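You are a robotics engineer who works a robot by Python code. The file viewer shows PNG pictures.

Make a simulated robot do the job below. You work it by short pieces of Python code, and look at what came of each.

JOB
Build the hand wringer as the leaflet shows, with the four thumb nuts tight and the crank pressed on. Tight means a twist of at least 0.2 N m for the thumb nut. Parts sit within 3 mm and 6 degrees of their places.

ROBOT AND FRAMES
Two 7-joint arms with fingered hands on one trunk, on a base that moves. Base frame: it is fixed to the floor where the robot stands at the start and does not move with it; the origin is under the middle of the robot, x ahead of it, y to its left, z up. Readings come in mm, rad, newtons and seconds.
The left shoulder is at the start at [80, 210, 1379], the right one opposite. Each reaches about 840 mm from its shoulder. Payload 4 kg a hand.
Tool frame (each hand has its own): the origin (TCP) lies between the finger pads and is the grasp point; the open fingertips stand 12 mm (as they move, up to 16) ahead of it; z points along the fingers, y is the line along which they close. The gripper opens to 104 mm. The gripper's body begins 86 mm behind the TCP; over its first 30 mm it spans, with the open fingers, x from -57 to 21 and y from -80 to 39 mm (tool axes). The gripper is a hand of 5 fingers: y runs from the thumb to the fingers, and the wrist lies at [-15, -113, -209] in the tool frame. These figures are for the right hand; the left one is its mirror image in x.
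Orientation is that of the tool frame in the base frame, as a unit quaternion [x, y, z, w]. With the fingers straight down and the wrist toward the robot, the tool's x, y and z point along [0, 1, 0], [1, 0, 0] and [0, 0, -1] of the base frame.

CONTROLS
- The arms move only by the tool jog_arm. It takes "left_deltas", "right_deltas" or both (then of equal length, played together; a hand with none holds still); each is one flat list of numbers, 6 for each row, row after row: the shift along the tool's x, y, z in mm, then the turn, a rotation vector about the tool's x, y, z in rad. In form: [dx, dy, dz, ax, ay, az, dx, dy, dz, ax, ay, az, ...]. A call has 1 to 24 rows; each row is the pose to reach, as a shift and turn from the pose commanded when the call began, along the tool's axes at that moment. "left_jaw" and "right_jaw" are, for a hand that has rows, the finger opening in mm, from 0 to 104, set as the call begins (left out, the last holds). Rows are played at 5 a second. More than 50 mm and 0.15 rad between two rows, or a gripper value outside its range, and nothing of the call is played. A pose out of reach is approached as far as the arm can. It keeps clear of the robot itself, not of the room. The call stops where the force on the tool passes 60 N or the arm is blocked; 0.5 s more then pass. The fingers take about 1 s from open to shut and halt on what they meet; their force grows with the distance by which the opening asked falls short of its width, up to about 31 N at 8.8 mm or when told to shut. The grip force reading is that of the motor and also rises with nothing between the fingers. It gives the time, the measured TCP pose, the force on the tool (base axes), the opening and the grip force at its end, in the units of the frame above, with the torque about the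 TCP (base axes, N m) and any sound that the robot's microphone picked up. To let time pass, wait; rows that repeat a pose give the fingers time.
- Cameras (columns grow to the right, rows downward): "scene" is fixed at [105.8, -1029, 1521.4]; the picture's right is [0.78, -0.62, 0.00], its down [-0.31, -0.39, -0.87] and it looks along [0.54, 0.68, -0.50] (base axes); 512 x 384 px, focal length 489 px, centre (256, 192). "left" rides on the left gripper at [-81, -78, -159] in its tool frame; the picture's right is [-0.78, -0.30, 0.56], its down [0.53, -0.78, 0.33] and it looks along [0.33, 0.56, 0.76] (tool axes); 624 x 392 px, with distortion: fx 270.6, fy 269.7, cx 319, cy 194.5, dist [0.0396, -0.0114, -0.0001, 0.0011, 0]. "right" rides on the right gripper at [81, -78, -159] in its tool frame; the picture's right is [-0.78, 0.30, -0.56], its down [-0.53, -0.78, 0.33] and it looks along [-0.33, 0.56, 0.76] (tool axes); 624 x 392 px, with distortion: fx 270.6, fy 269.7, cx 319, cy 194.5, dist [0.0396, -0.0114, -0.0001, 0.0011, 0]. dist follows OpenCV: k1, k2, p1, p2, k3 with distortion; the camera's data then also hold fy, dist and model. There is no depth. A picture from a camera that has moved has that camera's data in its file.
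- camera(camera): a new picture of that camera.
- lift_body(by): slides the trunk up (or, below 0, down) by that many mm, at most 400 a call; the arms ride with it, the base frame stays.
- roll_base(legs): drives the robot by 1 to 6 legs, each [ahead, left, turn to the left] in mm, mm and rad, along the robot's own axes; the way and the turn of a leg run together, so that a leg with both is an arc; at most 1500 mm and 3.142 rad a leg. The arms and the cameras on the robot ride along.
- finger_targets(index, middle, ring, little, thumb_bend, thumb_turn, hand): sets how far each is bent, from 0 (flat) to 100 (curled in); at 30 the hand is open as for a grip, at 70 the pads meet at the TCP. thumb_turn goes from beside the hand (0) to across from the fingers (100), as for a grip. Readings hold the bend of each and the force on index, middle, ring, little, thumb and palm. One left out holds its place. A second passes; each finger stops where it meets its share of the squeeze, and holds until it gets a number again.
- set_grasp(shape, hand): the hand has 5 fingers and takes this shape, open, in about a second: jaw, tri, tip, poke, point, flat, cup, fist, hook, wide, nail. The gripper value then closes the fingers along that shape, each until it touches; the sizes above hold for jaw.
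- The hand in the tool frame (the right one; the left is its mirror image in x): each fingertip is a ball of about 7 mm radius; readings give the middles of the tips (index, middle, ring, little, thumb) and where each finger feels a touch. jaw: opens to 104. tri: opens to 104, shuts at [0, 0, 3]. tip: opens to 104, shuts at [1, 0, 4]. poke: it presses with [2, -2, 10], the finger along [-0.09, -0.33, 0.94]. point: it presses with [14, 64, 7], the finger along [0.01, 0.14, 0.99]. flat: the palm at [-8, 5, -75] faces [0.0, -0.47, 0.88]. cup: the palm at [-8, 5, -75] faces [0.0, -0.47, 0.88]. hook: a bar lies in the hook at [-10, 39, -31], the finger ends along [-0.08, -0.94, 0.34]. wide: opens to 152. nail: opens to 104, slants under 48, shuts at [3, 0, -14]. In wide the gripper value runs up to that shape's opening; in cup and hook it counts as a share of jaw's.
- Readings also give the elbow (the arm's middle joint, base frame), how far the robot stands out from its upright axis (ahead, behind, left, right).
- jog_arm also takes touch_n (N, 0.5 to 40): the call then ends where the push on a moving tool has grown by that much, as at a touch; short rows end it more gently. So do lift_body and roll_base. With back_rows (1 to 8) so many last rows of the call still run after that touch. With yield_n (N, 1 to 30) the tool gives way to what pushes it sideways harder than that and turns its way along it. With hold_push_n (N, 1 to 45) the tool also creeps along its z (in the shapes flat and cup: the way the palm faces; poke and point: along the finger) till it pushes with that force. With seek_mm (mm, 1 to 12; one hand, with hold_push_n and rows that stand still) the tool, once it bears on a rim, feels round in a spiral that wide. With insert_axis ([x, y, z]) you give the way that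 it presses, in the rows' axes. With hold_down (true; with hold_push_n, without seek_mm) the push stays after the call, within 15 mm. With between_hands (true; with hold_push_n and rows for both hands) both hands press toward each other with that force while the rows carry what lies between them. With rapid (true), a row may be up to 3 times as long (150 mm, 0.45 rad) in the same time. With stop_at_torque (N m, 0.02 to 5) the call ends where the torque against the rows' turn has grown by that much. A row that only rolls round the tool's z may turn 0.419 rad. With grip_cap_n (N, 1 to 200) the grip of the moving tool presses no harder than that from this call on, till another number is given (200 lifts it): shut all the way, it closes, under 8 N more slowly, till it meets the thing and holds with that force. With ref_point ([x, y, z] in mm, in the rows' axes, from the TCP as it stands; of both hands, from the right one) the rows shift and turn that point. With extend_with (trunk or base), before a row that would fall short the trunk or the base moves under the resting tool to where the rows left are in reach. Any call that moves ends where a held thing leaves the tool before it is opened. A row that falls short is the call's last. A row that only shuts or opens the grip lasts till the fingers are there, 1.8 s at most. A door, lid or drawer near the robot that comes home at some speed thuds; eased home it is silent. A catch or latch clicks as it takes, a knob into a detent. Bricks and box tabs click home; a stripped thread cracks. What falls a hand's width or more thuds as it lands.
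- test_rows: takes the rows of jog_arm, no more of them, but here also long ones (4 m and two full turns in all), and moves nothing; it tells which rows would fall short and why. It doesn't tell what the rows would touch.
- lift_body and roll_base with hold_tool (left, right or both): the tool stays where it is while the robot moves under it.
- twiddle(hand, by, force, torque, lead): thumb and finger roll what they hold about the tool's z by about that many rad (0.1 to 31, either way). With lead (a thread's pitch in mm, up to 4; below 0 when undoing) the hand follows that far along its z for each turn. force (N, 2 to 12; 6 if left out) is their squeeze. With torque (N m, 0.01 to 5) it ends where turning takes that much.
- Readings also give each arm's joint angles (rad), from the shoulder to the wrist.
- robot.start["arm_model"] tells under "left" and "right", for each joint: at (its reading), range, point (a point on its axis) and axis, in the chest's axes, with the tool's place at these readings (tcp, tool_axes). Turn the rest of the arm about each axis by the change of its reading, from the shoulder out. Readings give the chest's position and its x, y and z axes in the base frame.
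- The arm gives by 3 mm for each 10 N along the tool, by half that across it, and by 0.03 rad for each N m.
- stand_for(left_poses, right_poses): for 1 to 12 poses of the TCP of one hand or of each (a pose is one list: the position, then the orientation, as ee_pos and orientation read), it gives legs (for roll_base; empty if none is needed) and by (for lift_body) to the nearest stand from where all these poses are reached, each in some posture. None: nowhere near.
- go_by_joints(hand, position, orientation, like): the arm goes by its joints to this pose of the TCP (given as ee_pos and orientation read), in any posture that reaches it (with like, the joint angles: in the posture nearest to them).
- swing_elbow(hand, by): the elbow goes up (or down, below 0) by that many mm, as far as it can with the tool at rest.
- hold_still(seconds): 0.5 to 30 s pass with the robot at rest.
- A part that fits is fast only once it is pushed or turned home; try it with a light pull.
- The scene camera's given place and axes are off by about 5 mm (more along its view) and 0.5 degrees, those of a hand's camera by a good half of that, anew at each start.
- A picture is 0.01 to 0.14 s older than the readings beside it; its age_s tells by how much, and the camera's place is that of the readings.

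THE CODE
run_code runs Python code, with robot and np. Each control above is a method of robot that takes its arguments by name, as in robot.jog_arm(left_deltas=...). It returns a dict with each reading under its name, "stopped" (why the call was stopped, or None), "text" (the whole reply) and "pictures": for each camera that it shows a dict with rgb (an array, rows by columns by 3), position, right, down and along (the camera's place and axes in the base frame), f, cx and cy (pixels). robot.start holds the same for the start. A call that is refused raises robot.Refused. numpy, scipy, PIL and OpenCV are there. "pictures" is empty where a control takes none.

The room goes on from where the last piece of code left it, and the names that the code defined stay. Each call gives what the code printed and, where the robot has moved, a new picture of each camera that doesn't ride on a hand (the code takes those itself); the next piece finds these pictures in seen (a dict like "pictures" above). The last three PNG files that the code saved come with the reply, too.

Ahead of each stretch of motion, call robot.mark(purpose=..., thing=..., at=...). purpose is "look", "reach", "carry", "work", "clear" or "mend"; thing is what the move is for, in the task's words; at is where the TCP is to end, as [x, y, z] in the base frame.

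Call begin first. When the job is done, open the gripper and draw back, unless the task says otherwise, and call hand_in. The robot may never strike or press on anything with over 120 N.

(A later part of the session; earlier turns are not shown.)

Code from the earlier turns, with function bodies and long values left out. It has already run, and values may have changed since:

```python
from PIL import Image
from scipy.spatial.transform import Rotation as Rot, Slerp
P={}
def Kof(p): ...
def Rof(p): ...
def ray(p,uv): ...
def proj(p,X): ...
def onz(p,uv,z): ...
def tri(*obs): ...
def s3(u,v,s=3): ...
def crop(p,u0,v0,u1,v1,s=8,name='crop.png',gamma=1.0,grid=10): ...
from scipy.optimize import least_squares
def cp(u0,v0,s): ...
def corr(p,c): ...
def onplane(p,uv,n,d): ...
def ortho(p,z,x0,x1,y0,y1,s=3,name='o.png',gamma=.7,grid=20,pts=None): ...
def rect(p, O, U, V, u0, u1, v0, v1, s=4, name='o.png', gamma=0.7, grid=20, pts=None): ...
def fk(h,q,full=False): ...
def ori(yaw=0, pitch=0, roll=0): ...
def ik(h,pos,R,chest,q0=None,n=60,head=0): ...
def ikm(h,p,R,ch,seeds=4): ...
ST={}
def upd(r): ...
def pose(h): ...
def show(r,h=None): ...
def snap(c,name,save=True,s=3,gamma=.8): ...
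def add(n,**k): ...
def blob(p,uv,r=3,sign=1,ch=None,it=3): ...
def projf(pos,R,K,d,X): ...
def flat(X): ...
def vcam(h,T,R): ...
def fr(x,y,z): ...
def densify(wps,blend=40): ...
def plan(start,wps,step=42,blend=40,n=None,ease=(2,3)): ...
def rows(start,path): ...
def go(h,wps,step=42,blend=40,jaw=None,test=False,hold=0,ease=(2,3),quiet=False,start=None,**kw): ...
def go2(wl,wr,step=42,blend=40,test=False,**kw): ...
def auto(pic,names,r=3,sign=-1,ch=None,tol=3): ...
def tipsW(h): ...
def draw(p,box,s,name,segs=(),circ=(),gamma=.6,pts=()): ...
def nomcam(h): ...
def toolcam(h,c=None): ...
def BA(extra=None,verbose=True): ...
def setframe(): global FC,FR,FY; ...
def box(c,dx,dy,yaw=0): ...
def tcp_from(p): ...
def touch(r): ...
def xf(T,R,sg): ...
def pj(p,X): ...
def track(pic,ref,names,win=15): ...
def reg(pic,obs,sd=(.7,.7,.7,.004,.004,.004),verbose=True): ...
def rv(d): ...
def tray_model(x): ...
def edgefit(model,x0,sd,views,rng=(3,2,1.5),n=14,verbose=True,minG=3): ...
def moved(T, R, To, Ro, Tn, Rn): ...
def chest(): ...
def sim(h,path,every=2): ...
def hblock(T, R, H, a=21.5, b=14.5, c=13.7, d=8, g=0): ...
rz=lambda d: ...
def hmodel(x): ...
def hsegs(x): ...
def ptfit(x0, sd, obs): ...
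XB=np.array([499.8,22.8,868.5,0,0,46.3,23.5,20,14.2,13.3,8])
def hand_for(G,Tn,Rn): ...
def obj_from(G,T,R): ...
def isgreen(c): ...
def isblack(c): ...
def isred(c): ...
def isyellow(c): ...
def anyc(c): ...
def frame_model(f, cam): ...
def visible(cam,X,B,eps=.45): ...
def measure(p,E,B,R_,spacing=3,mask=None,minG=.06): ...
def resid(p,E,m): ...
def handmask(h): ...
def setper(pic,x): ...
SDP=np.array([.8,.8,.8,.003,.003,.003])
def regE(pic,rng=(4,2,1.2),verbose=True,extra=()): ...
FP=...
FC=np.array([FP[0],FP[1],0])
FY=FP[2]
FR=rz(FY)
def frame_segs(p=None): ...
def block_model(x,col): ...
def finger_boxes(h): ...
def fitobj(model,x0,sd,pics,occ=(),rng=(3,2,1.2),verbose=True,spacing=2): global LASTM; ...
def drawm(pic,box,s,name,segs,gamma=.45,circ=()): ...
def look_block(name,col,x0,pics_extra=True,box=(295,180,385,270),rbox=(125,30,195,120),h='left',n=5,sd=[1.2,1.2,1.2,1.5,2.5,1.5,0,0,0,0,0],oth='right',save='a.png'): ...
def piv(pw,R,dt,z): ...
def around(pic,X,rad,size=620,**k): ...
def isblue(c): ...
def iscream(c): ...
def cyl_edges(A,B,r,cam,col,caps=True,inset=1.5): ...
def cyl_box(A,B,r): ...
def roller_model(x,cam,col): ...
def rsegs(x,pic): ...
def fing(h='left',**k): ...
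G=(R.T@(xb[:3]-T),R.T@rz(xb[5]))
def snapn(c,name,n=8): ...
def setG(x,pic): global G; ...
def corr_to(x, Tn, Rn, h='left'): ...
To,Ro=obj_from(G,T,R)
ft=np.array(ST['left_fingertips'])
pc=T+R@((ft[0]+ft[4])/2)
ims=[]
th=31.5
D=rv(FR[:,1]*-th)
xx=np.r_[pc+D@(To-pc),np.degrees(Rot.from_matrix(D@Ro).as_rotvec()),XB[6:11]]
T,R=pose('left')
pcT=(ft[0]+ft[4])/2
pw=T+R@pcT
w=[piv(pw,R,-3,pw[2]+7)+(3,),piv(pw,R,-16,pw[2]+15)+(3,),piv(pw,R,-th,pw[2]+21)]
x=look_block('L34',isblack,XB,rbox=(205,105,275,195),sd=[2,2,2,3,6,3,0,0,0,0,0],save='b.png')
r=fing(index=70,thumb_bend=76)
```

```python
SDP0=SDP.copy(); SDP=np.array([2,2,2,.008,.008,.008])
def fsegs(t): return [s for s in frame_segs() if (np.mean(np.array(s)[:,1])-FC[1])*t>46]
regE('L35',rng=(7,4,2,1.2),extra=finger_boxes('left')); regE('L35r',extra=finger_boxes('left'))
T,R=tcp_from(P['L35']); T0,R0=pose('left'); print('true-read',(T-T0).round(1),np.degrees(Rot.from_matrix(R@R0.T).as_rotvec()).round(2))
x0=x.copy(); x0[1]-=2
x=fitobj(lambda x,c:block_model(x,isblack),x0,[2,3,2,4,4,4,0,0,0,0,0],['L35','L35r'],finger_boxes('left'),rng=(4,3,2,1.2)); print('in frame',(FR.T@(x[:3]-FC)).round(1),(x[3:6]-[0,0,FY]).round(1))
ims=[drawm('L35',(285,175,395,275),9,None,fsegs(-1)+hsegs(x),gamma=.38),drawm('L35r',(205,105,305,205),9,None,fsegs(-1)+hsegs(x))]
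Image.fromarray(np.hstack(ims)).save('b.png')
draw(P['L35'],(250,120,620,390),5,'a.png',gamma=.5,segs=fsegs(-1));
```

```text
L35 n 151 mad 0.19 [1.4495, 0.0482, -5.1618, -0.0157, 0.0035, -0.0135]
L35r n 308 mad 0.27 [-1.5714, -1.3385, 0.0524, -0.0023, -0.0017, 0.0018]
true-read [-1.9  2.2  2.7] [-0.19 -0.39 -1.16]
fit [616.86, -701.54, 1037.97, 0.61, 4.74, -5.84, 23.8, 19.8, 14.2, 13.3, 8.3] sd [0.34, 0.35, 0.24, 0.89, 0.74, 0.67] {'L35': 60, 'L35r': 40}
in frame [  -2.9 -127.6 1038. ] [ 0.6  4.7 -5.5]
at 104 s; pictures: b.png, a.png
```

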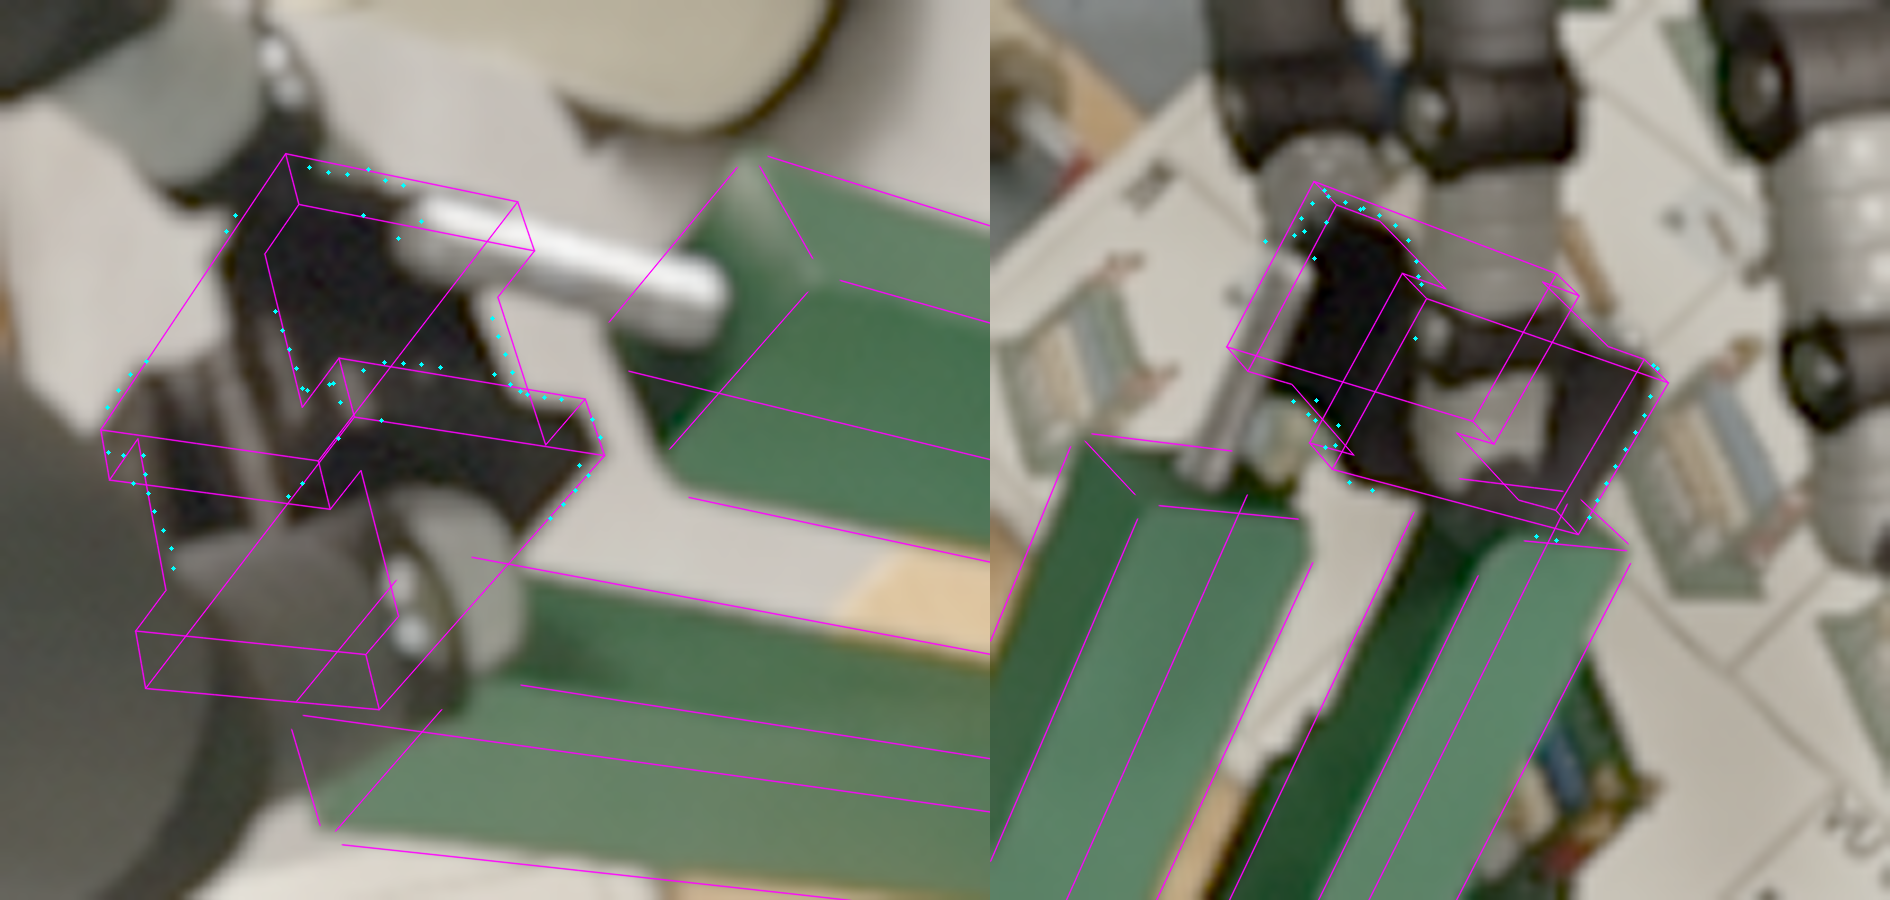

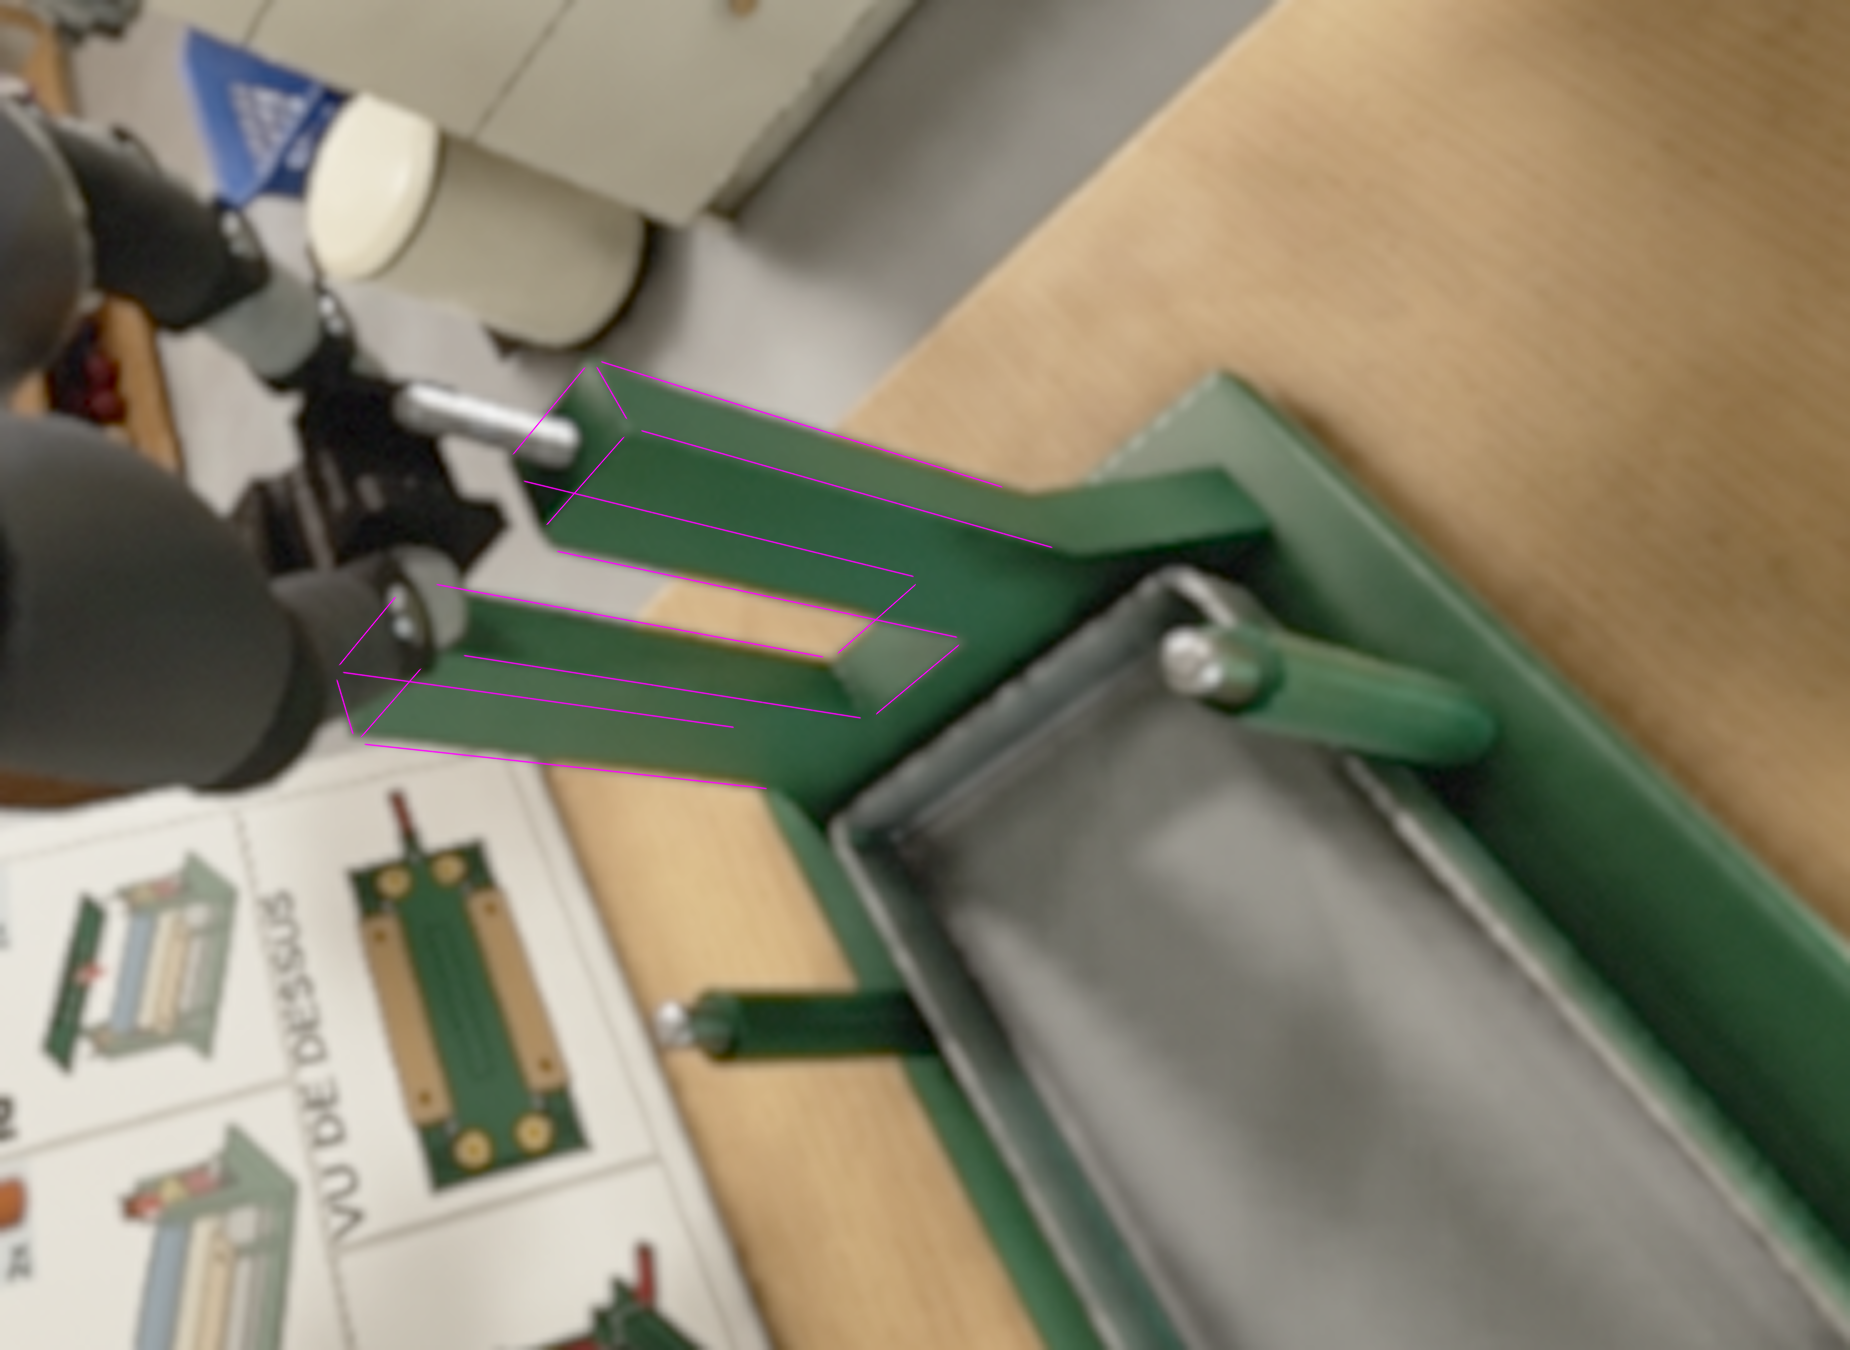

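```python
def look2(name,col,x0,t=-1,box=(285,175,395,275),rbox=(205,110,305,210),sd=[1.5,1.5,1.5,2.5,3,2.5,0,0,0,0,0],h='left',oth='right',n=6,rng=(3,2,1.2),save='b.png',pred=True):
    snapn(h,name,n); regE(name,rng=(7,4,2,1.2),extra=finger_boxes(h)); pics=[name]
    if oth: snapn(oth,name+'r',n); regE(name+'r',extra=finger_boxes(h)); pics.append(name+'r')
    x=np.array(x0,float)
    if pred:
        To,Ro=obj_from(G,*tcp_from(P[name])); x[:3]=To; x[3:6]=np.degrees(Rot.from_matrix(Ro).as_rotvec())
    np.set_printoptions(suppress=True); print('pred',(FR.T@(x[:3]-FC)).round(1),(x[3:6]-[0,0,FY]).round(1))
    x=fitobj(lambda x,c:block_model(x,col),x,sd,pics,finger_boxes(h),rng=rng); print('in frame',(FR.T@(x[:3]-FC)).round(1),(x[3:6]-[0,0,FY]).round(1))
    ims=[drawm(name,box,900//(box[3]-box[1]),None,fsegs(t)+hsegs(x),gamma=.38)]
    if oth: ims.append(drawm(name+'r',rbox,900//(rbox[3]-rbox[1]),None,fsegs(t)+hsegs(x)))
    Image.fromarray(np.hstack(ims)).save(save); return x
setG(x,'L35')
Tn,Rn=corr_to(x,fr(0,-124.7,1032),rz(FY)@rv([0,1,0]))
r=go('left',[(Tn+[0,0,2],Rn,1),(Tn,Rn)],step=4,touch_n=2,ease=(0,0)); touch(r)
x=look2('L36',isblack,XB)
```

```text
t 105.3 stopped: None
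  left pos [616.1, -684.9, 1048.2] F [1.3, -0.4, -0.7] T [0.04, 0.02, -0.02] w 23.4 gf 7.6 ff [8.0, 0.1, 0.0, 0.0, 8.0, 0.0] elbow [366.1, -365.5, 1059.0]
  err [ 0.3 -1.  -0.3] [0.05 0.33 0.26]
   ['left_touch: [[-8.3, 28.1, 5.9], -, -, -, [-4.1, -0.3, 3.9]]'] 
noise 4.21
L36 n 158 mad 0.21 [1.7953, 0.8739, -3.3007, -0.0194, 0.0027, -0.0135]
noise 3.12
L36r n 312 mad 0.31 [-1.8184, -1.1712, -0.1534, -0.0031, -0.0024, 0.0021]
pred [  -0.  -125.6 1032. ] [-0.1  1.3  0.2]
fit [620.34, -698.51, 1031.13, -0.99, 1.89, 3.95, 23.8, 19.8, 14.2, 13.3, 8.3] sd [0.38, 0.39, 0.23, 1.23, 0.76, 0.79] {'L36': 52, 'L36r': 30}
in frame [   0.6 -124.6 1031.1] [-1.   1.9  4.3]
at 105 s; pictures: scene, b.png
```

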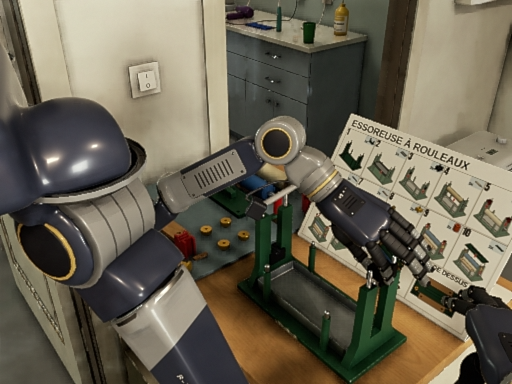

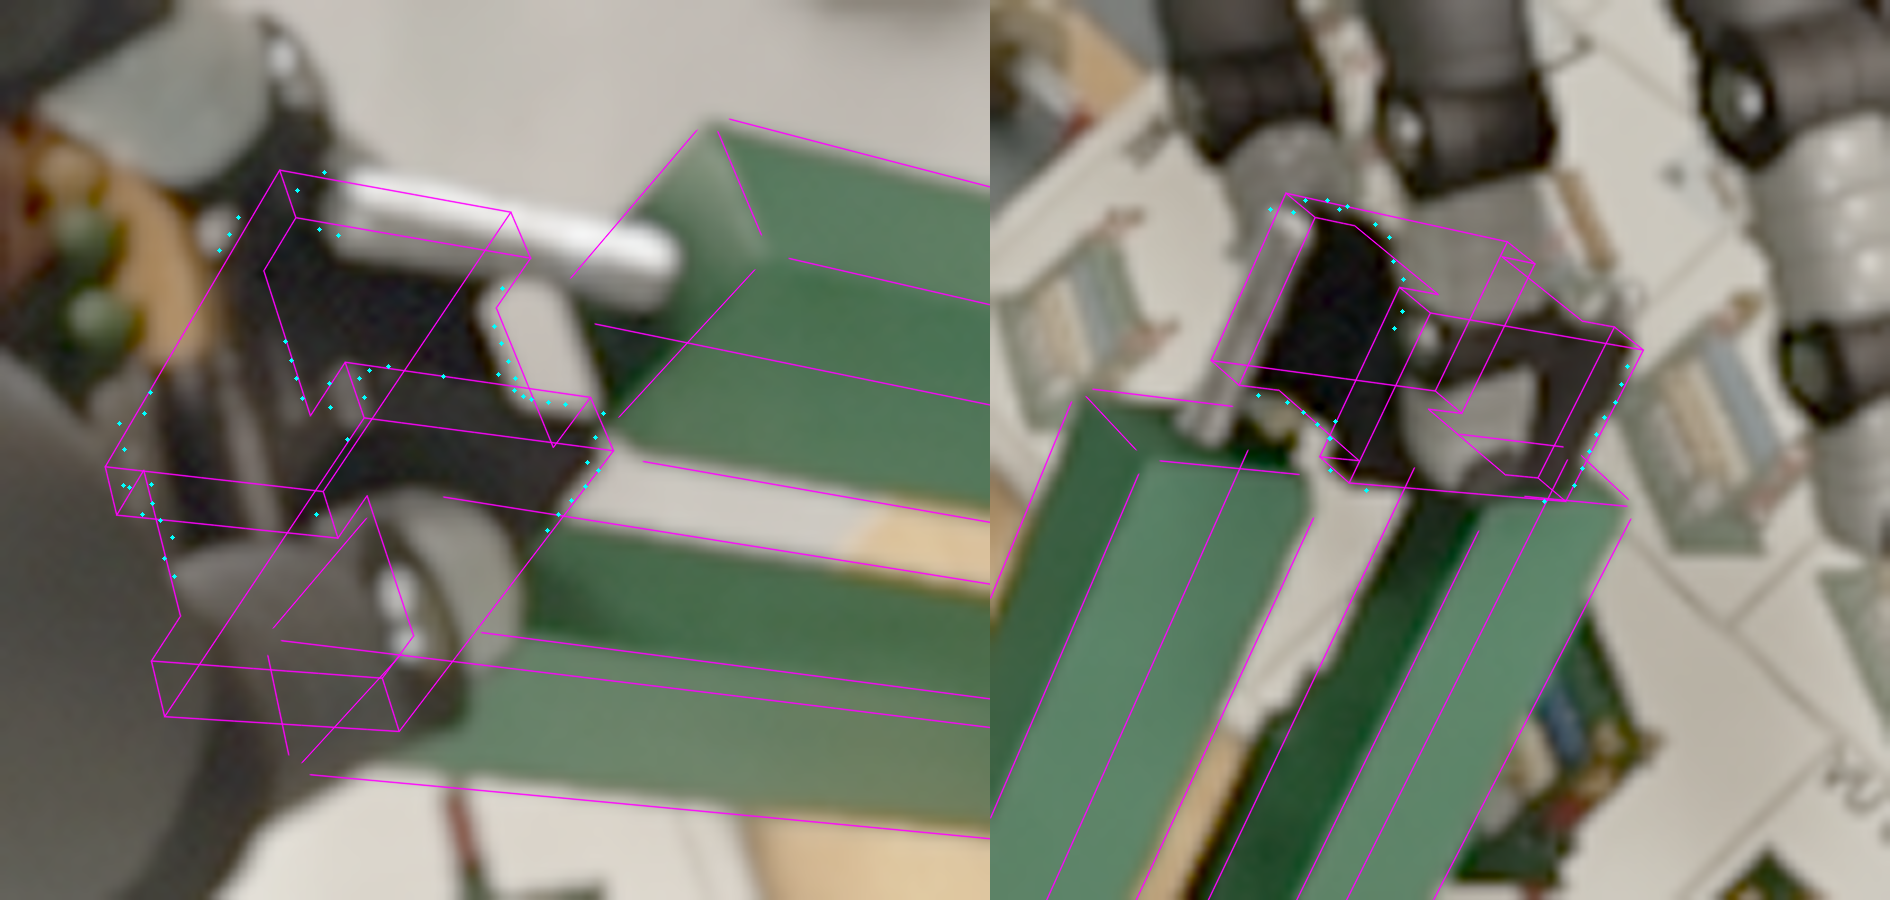

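```python
def bm2(x,col,g=6.5):
    E,B=block_model(x,col); T=x[:3];R=rv(x[3:6]);H,a,b,c,d=x[6:11]; f=lambda *v:T+R@np.array(v,float)
    E+=[(f(s*g,-b+1,H),f(s*g,b-1,H),col) for s in(1,-1)]
    return E,B
def fitG(g0,sd,pairs,col,rng=(3,2,1.2),FB={}):
    # g: object in tool (pos, rotvec deg), dims ; pairs: [(handpic,[pics])]
    g0=np.array(g0,float); g=g0.copy(); sd=np.array(sd,float); free=sd>0
    def X(g,hp):
        T,R=tcp_from(P[hp]); return np.r_[T+R@g[:3],np.degrees(Rot.from_matrix(R@rv(g[3:6])).as_rotvec()),g[6:]]
    for R_ in rng:
        MS={}
        for hp,ps in pairs:
            for i in ps:
                E,B=bm2(X(g,hp),col); MS[i]=measure(P[i],E,B+frame_model(FP,P[i]['position'])[1]+FB[hp],R_,spacing=1.5,minG=.12)
        def res(z):
            y=g0.copy();y[free]=z
            return np.concatenate([resid(P[i],bm2(X(y,hp),col)[0],MS[i])/.5 for hp,ps in pairs for i in ps]+[(z-g0[free])/sd[free]])
        s=least_squares(res,g[free],loss='cauchy',x_scale=sd[free]); g[free]=s.x
    global LASTM; LASTM=MS
    x=X(g,pairs[-1][0]); print('cost',round(s.cost,1),sum(len(m) for m in MS.values()),'in frame',(FR.T@(x[:3]-FC)).round(1),(x[3:6]-[0,0,FY]).round(1),x[6:].round(2)); return g,x
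def fbox(pic,h='left'):
    T,R=tcp_from(P[pic]); ft=np.array(P[pic]['state'][h+'_fingertips']); B=[]
    for i,tip in enumerate(ft):
        d=np.array([0,-.45,-.9]) if i==4 else np.array([0,.5,-.85]); d/=np.linalg.norm(d); Rl=np.array([[1,0,0],np.cross(d,[1,0,0]),d]).T
        B.append((T+R@(tip+d*12),R@Rl,np.array([9.5,8.5,21])))
    return B
FB={p:fbox(p) for p in('L35','L36')}
T,R=tcp_from(P['L36']); out=[]
for dy in(-3,0,3):
    for dr in(-2,2):
        Ro=rz(FY+2+dy)@rv([dr,1.5,0]); g0=np.r_[R.T@(fr(.3,-125,1031.5)-T),np.degrees(Rot.from_matrix(R.T@Ro).as_rotvec()),XB[6:11]]
        out.append(fitG(g0,[2,2,2,4,4,4,.4,.4,.3,.3,.3],[('L35',['L35','L35r']),('L36',['L36','L36r'])],isblack,FB=FB))
g,x=out[3]
ims=[drawm('L36',(290,185,365,265),12,None,hblock(x[:3],rv(x[3:6]),*x[6:11],g=6.5),gamma=.38),drawm('L36r',(222,120,292,200),12,None,hsegs(x))]
Image.fromarray(np.hstack(ims)).save('b.png')
ims=[draw(P['L36'],(290,185,365,265),12,None,gamma=.33),draw(P['L35'],(290,185,365,265),12,None,gamma=.33)]
Image.fromarray(np.hstack(ims)).save('a.png')
```

```text
Traceback (most recent call last):
  File "code83", line 27, in <module>
    FB={p:fbox(p) for p in('L35','L36')}
          ~~~~^^^
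  File "code83", line 22, in fbox
    T,R=tcp_from(P[pic]); ft=np.array(P[pic]['state'][h+'_fingertips']); B=[]
                                      ~~~~~~~~~~~~~~~^^^^^^^^^^^^^^^^^
KeyError: 'left_fingertips'
at 105 s; pictures: none, as the robot has not moved
```

```python
def fbox(pic,h='left'):
    T,R=tcp_from(P[pic]); ft=np.array(ST[h+'_fingertips']); B=[]
    for i,tip in enumerate(ft):
        d=np.array([0,-.45,-.9]) if i==4 else np.array([0,.5,-.85]); d/=np.linalg.norm(d); Rl=np.array([[1,0,0],np.cross(d,[1,0,0]),d]).T
        B.append((T+R@(tip+d*12),R@Rl,np.array([9.5,8.5,21])))
    return B
FB={p:fbox(p) for p in('L35','L36')}
T,R=tcp_from(P['L36']); out=[]
for dy in(-3,0,3):
    for dr in(-2,2):
        Ro=rz(FY+2+dy)@rv([dr,1.5,0]); g0=np.r_[R.T@(fr(.3,-125,1031.5)-T),np.degrees(Rot.from_matrix(R.T@Ro).as_rotvec()),XB[6:11]]
        out.append(fitG(g0,[2,2,2,4,4,4,.4,.4,.3,.3,.3],[('L35',['L35','L35r']),('L36',['L36','L36r'])],isblack,FB=FB))
g,x=out[3]
ims=[drawm('L36',(290,185,365,265),12,None,hblock(x[:3],rv(x[3:6]),*x[6:11],g=6.5),gamma=.38),drawm('L36r',(222,120,292,200),12,None,hsegs(x))]
Image.fromarray(np.hstack(ims)).save('b.png')
ims=[draw(P['L36'],(290,185,365,265),12,None,gamma=.33),draw(P['L35'],(290,185,365,265),12,None,gamma=.33)]
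Image.fromarray(np.hstack(ims)).save('a.png')
```

```text
cost 120.0 276 in frame [  -0.6 -127.7 1031.9] [-9.3  2.7 -6.3] [24.6  18.95 13.96 11.53  7.06]
cost 112.2 272 in frame [   0.6 -126.7 1030.7] [-4.2  0.3 -0.5] [25.95 19.18 13.11 10.91  8.23]
cost 108.5 271 in frame [   0.5 -126.6 1030.7] [-3.9  0.3  0.4] [25.99 19.06 13.34 10.89  8.43]
cost 114.0 277 in frame [   0.6 -126.7 1030.5] [-4.2  0.1  0.1] [26.15 19.23 13.1  10.79  8.4 ]
cost 154.0 341 in frame [   0.8 -126.2 1029. ] [-0.7 -1.3  1.7] [28.63 21.16 11.43  8.82 11.05]
cost 185.3 405 in frame [   0.2 -126.6 1028.8] [-1.4  0.4 -0. ] [29.   21.3  11.17  8.22 11.13]
at 105 s; pictures: b.png, a.png
```

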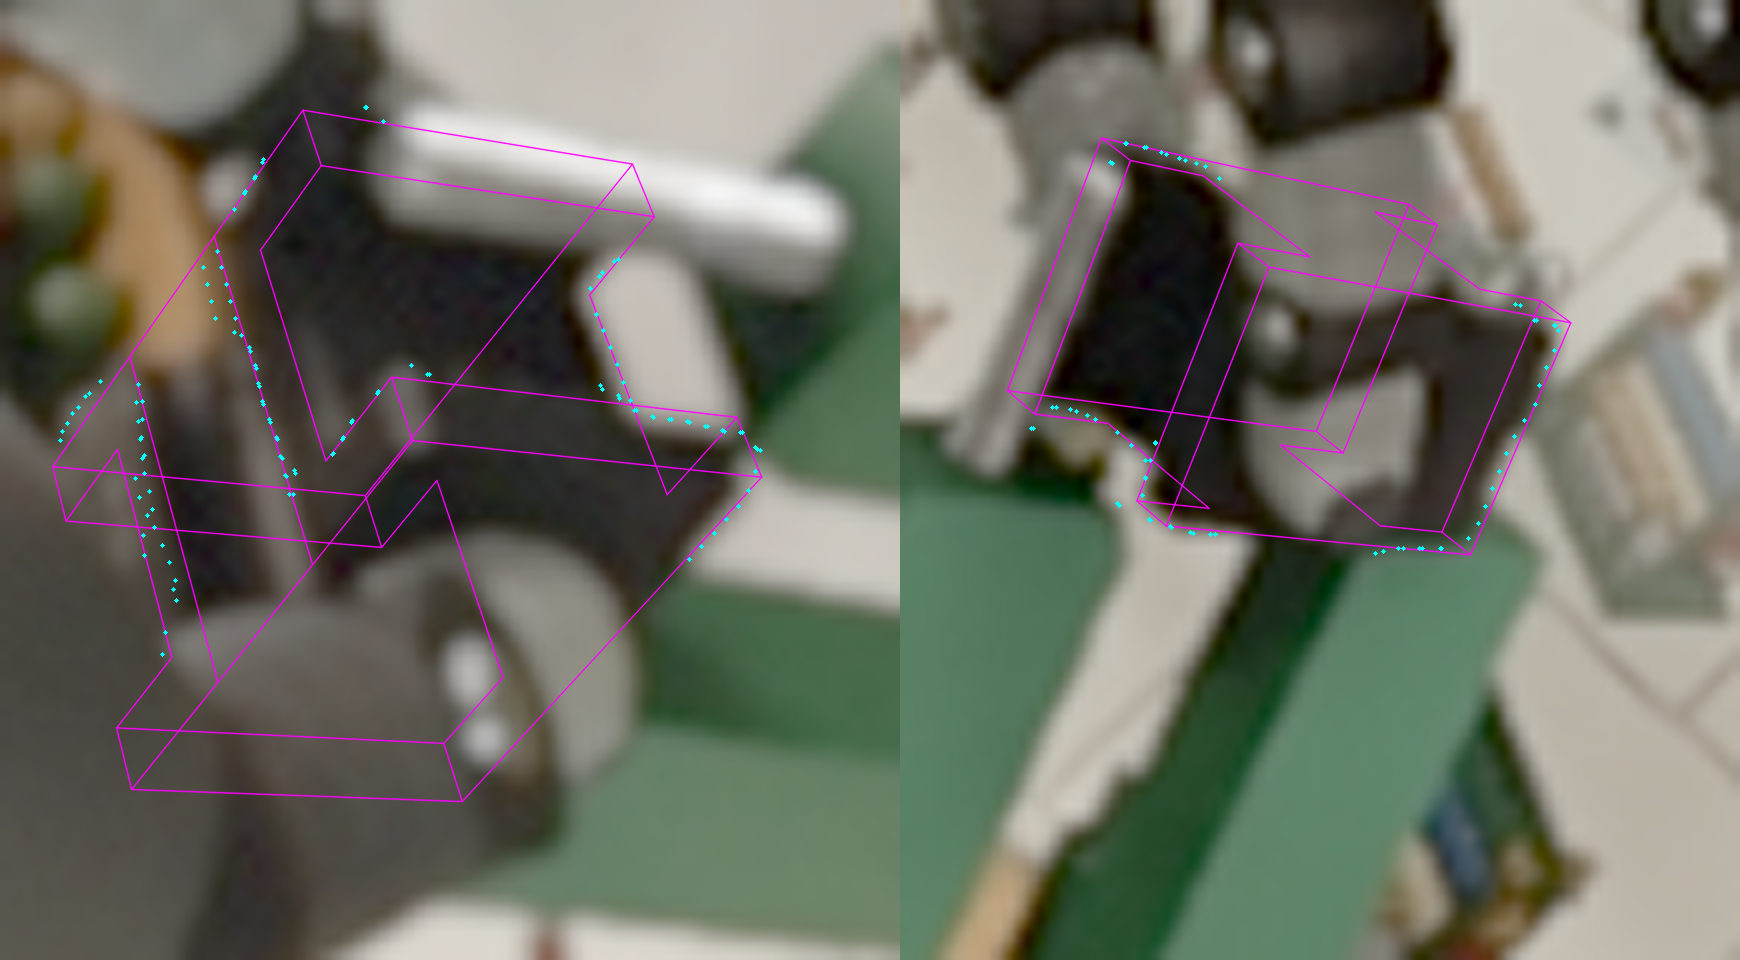

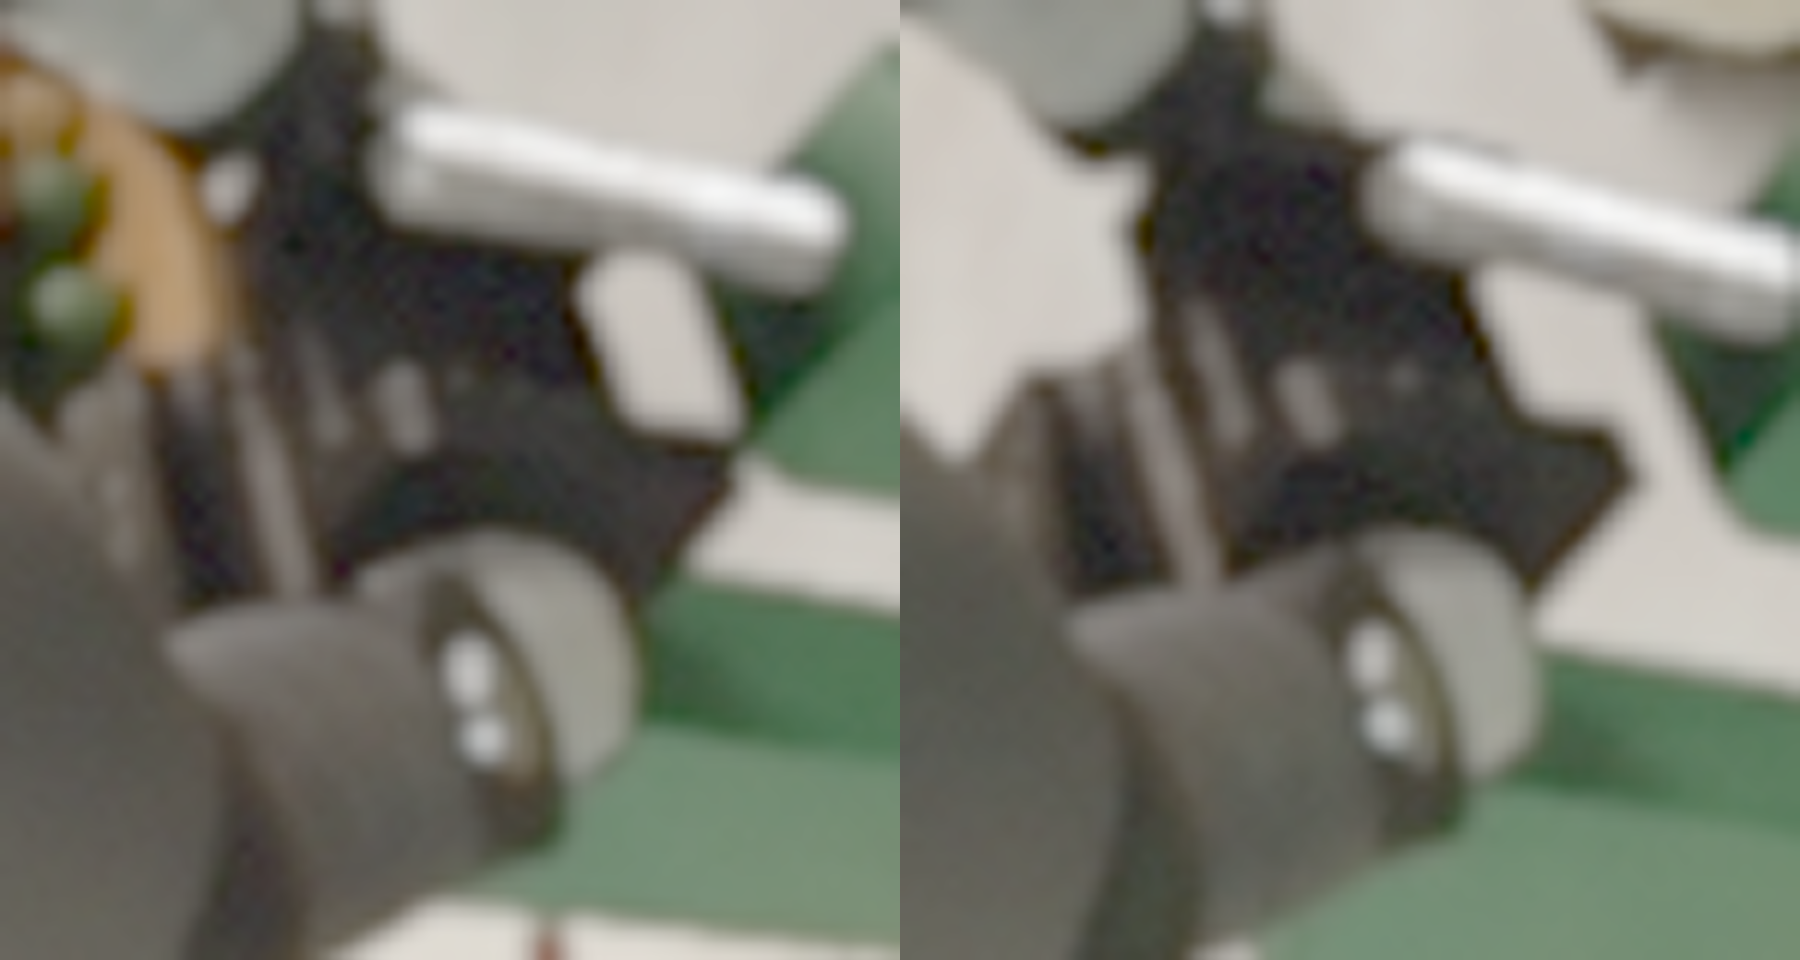

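```python
a=draw(P['L22'],(490,200,624,392),5,None,gamma=.55); b=draw(P['L26'],(320,120,420,210),10,None,gamma=.5)
Image.fromarray(np.hstack([a[:900],b])).save('a.png')
a=draw(P['L28'],(290,0,400,80),9,None,gamma=.45); b=draw(P['L31'],(300,185,380,265),9,None,gamma=.33)
Image.fromarray(np.hstack([a,b])).save('b.png')
```

```text
at 105 s; pictures: a.png, b.png
```

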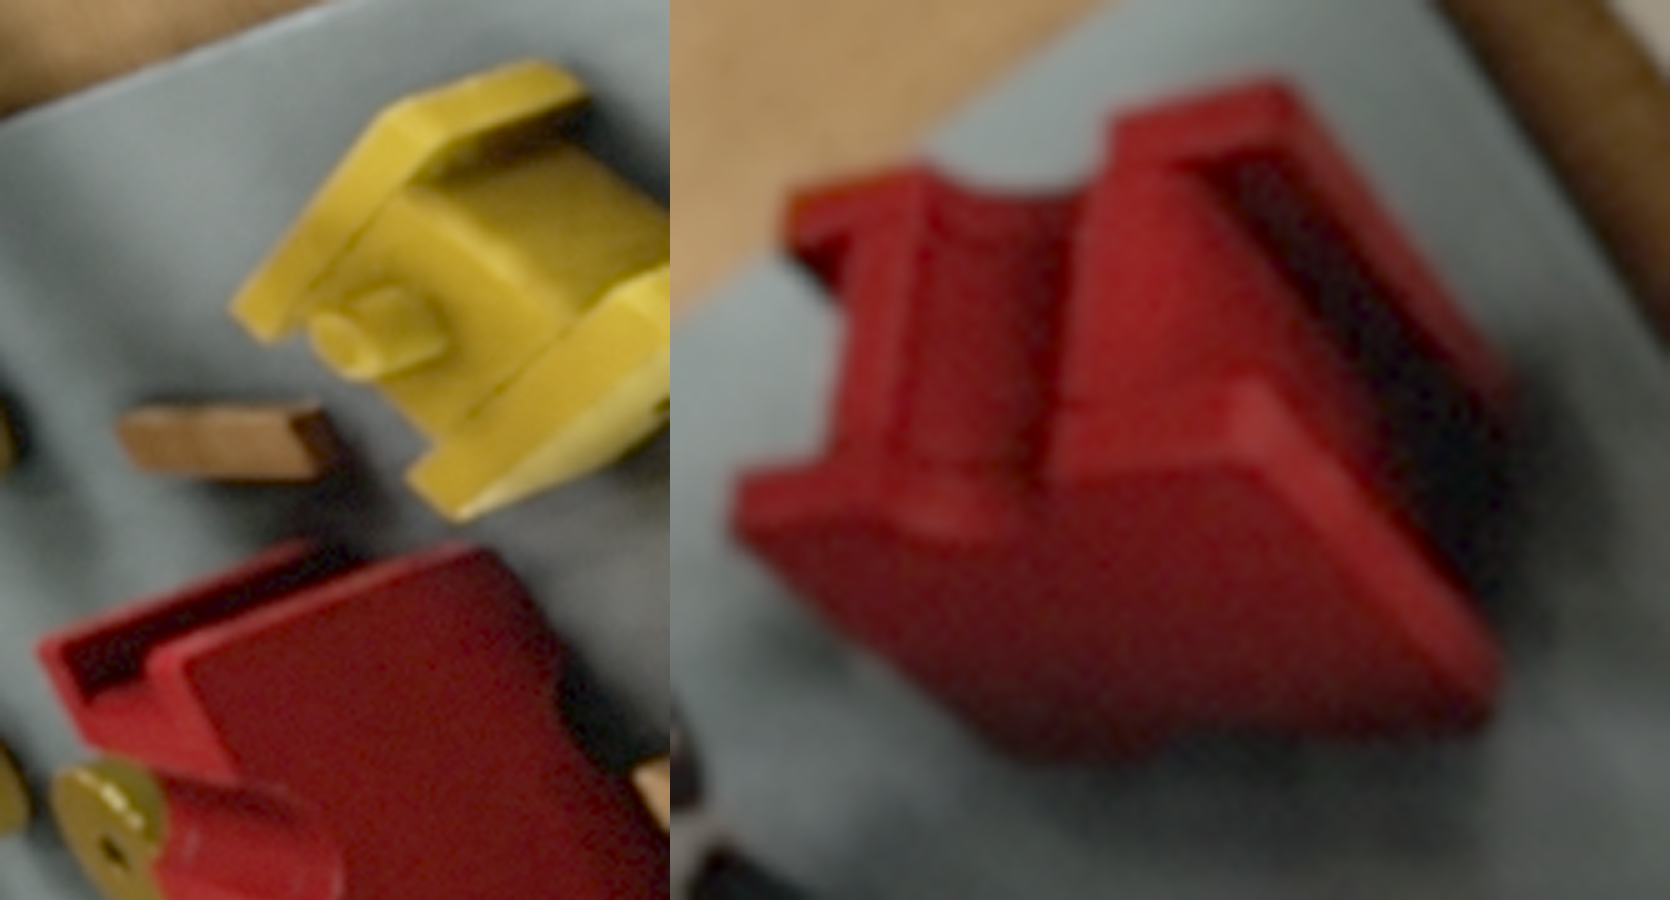

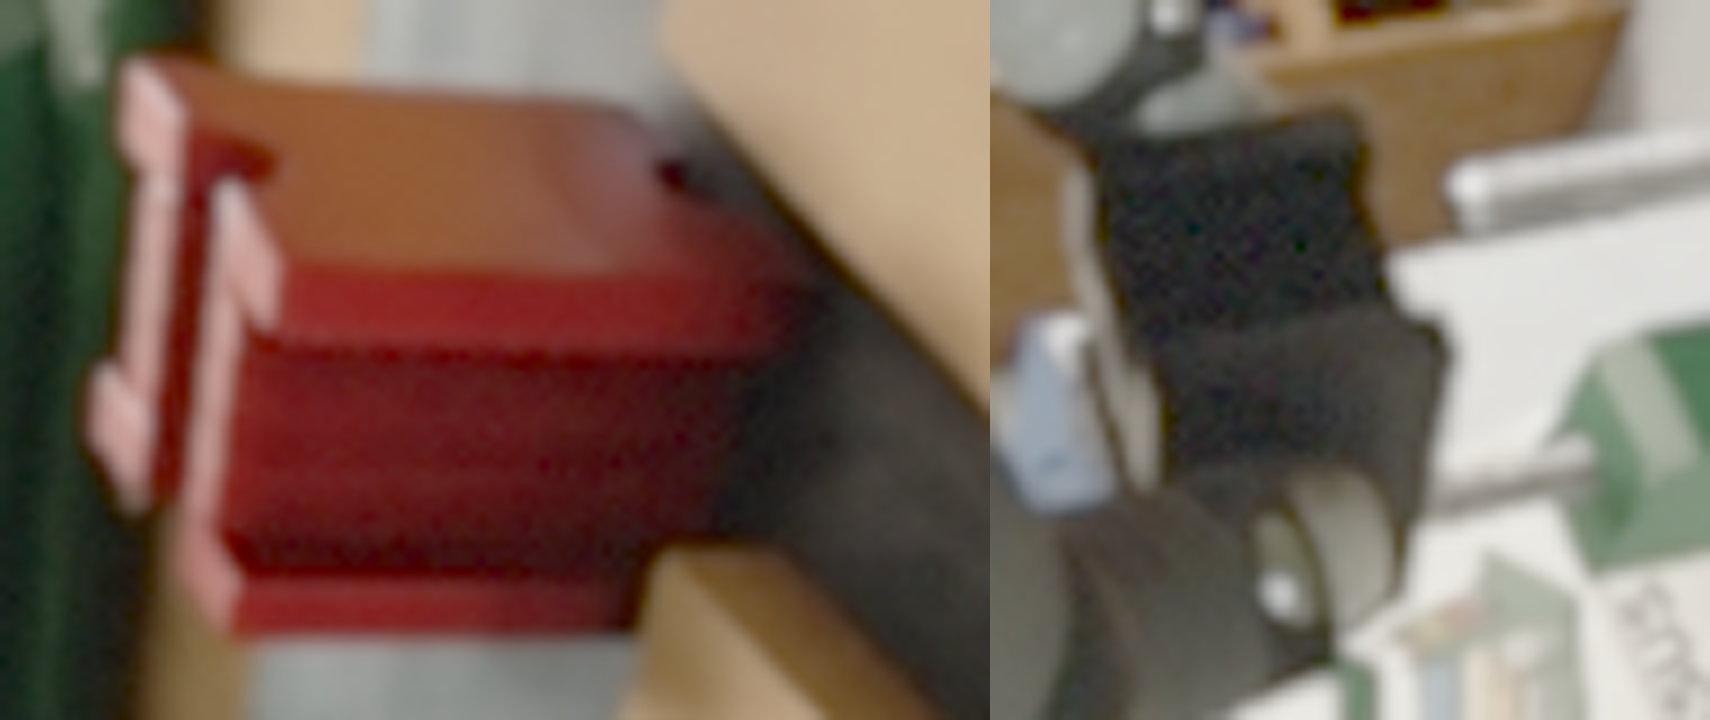

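```python
def cauchy_sqrt(r): return np.sign(r)*np.sqrt(np.log1p(r*r))
def fitobj(model,x0,sd,pics,occ=(),rng=(3,2,1.2),verbose=True,spacing=2,minG=.06):
    x0=np.array(x0,float);x=x0.copy();sd=np.array(sd,float); free=sd>0
    for R_ in rng:
        MS={}
        for i in pics:
            E,B=model(x,P[i]['position']); MS[i]=measure(P[i],E,B+frame_model(FP,P[i]['position'])[1]+list(occ[i] if isinstance(occ,dict) else occ),R_,spacing=spacing,minG=minG)
        def res(z):
            y=x0.copy();y[free]=z
            return np.concatenate([cauchy_sqrt(resid(P[i],model(y,P[i]['position'])[0],MS[i])/.6) for i in pics]+[(z-x0[free])/sd[free]])
        s=least_squares(res,x[free],x_scale=sd[free]); x[free]=s.x
    if verbose: print('fit',x.round(2).tolist(),'sd',np.sqrt(np.diag(np.linalg.inv(s.jac.T@s.jac))).round(2).tolist(),{i:len(MS[i]) for i in pics})
    global LASTM; LASTM=MS
    return x
for pic in('L25','L26'):
    x0=np.r_[850.3,-321.4,867.5,0,0,60.5,42,20,14.2,12.6,9]
    xr=fitobj(lambda x,c:block_model(x,isred),x0,[2,2,2,0,0,2,1.5,.7,.1,1,1],[pic],(),rng=(4,3,2,1.5),spacing=1.5)
    im=drawm(pic,(320,120,420,210) if pic=='L26' else (340,135,440,225),9,None,hsegs(xr),gamma=.5)
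    ims=[im] if pic=='L25' else ims+[im]
Image.fromarray(np.hstack(ims)).save('a.png')
x0=np.r_[820.4,-267.4,867.5,0,0,1,23.8,20,14.2,12.6,9]
xk=fitobj(lambda x,c:block_model(x,isblack),x0,[2,2,2,0,0,2,1.5,.7,.1,1,1],['L23'],(),rng=(3,2,1.5),spacing=1.5)
drawm('L23',(330,205,400,285),11,'b.png',hsegs(xk),gamma=.4);
```

```text
fit [851.74, -320.41, 868.1, 0.0, 0.0, 60.97, 40.31, 19.78, 14.21, 13.16, 8.78] sd [0.76, 0.17, 1.3, 0.26, 0.59, 0.16, 0.08, 0.2, 0.13] {'L25': 167}
fit [852.2, -320.94, 869.13, 0.0, 0.0, 60.82, 37.65, 20.11, 14.25, 12.95, 8.94] sd [0.78, 0.2, 1.12, 0.21, 0.48, 0.17, 0.08, 0.18, 0.11] {'L26': 192}
fit [821.18, -267.2, 866.04, 0.0, 0.0, 0.73, 25.38, 19.42, 14.14, 11.67, 8.81] sd [0.72, 0.45, 1.47, 0.38, 0.67, 0.26, 0.09, 0.16, 0.2] {'L23': 102}
at 105 s; pictures: a.png, b.png
```

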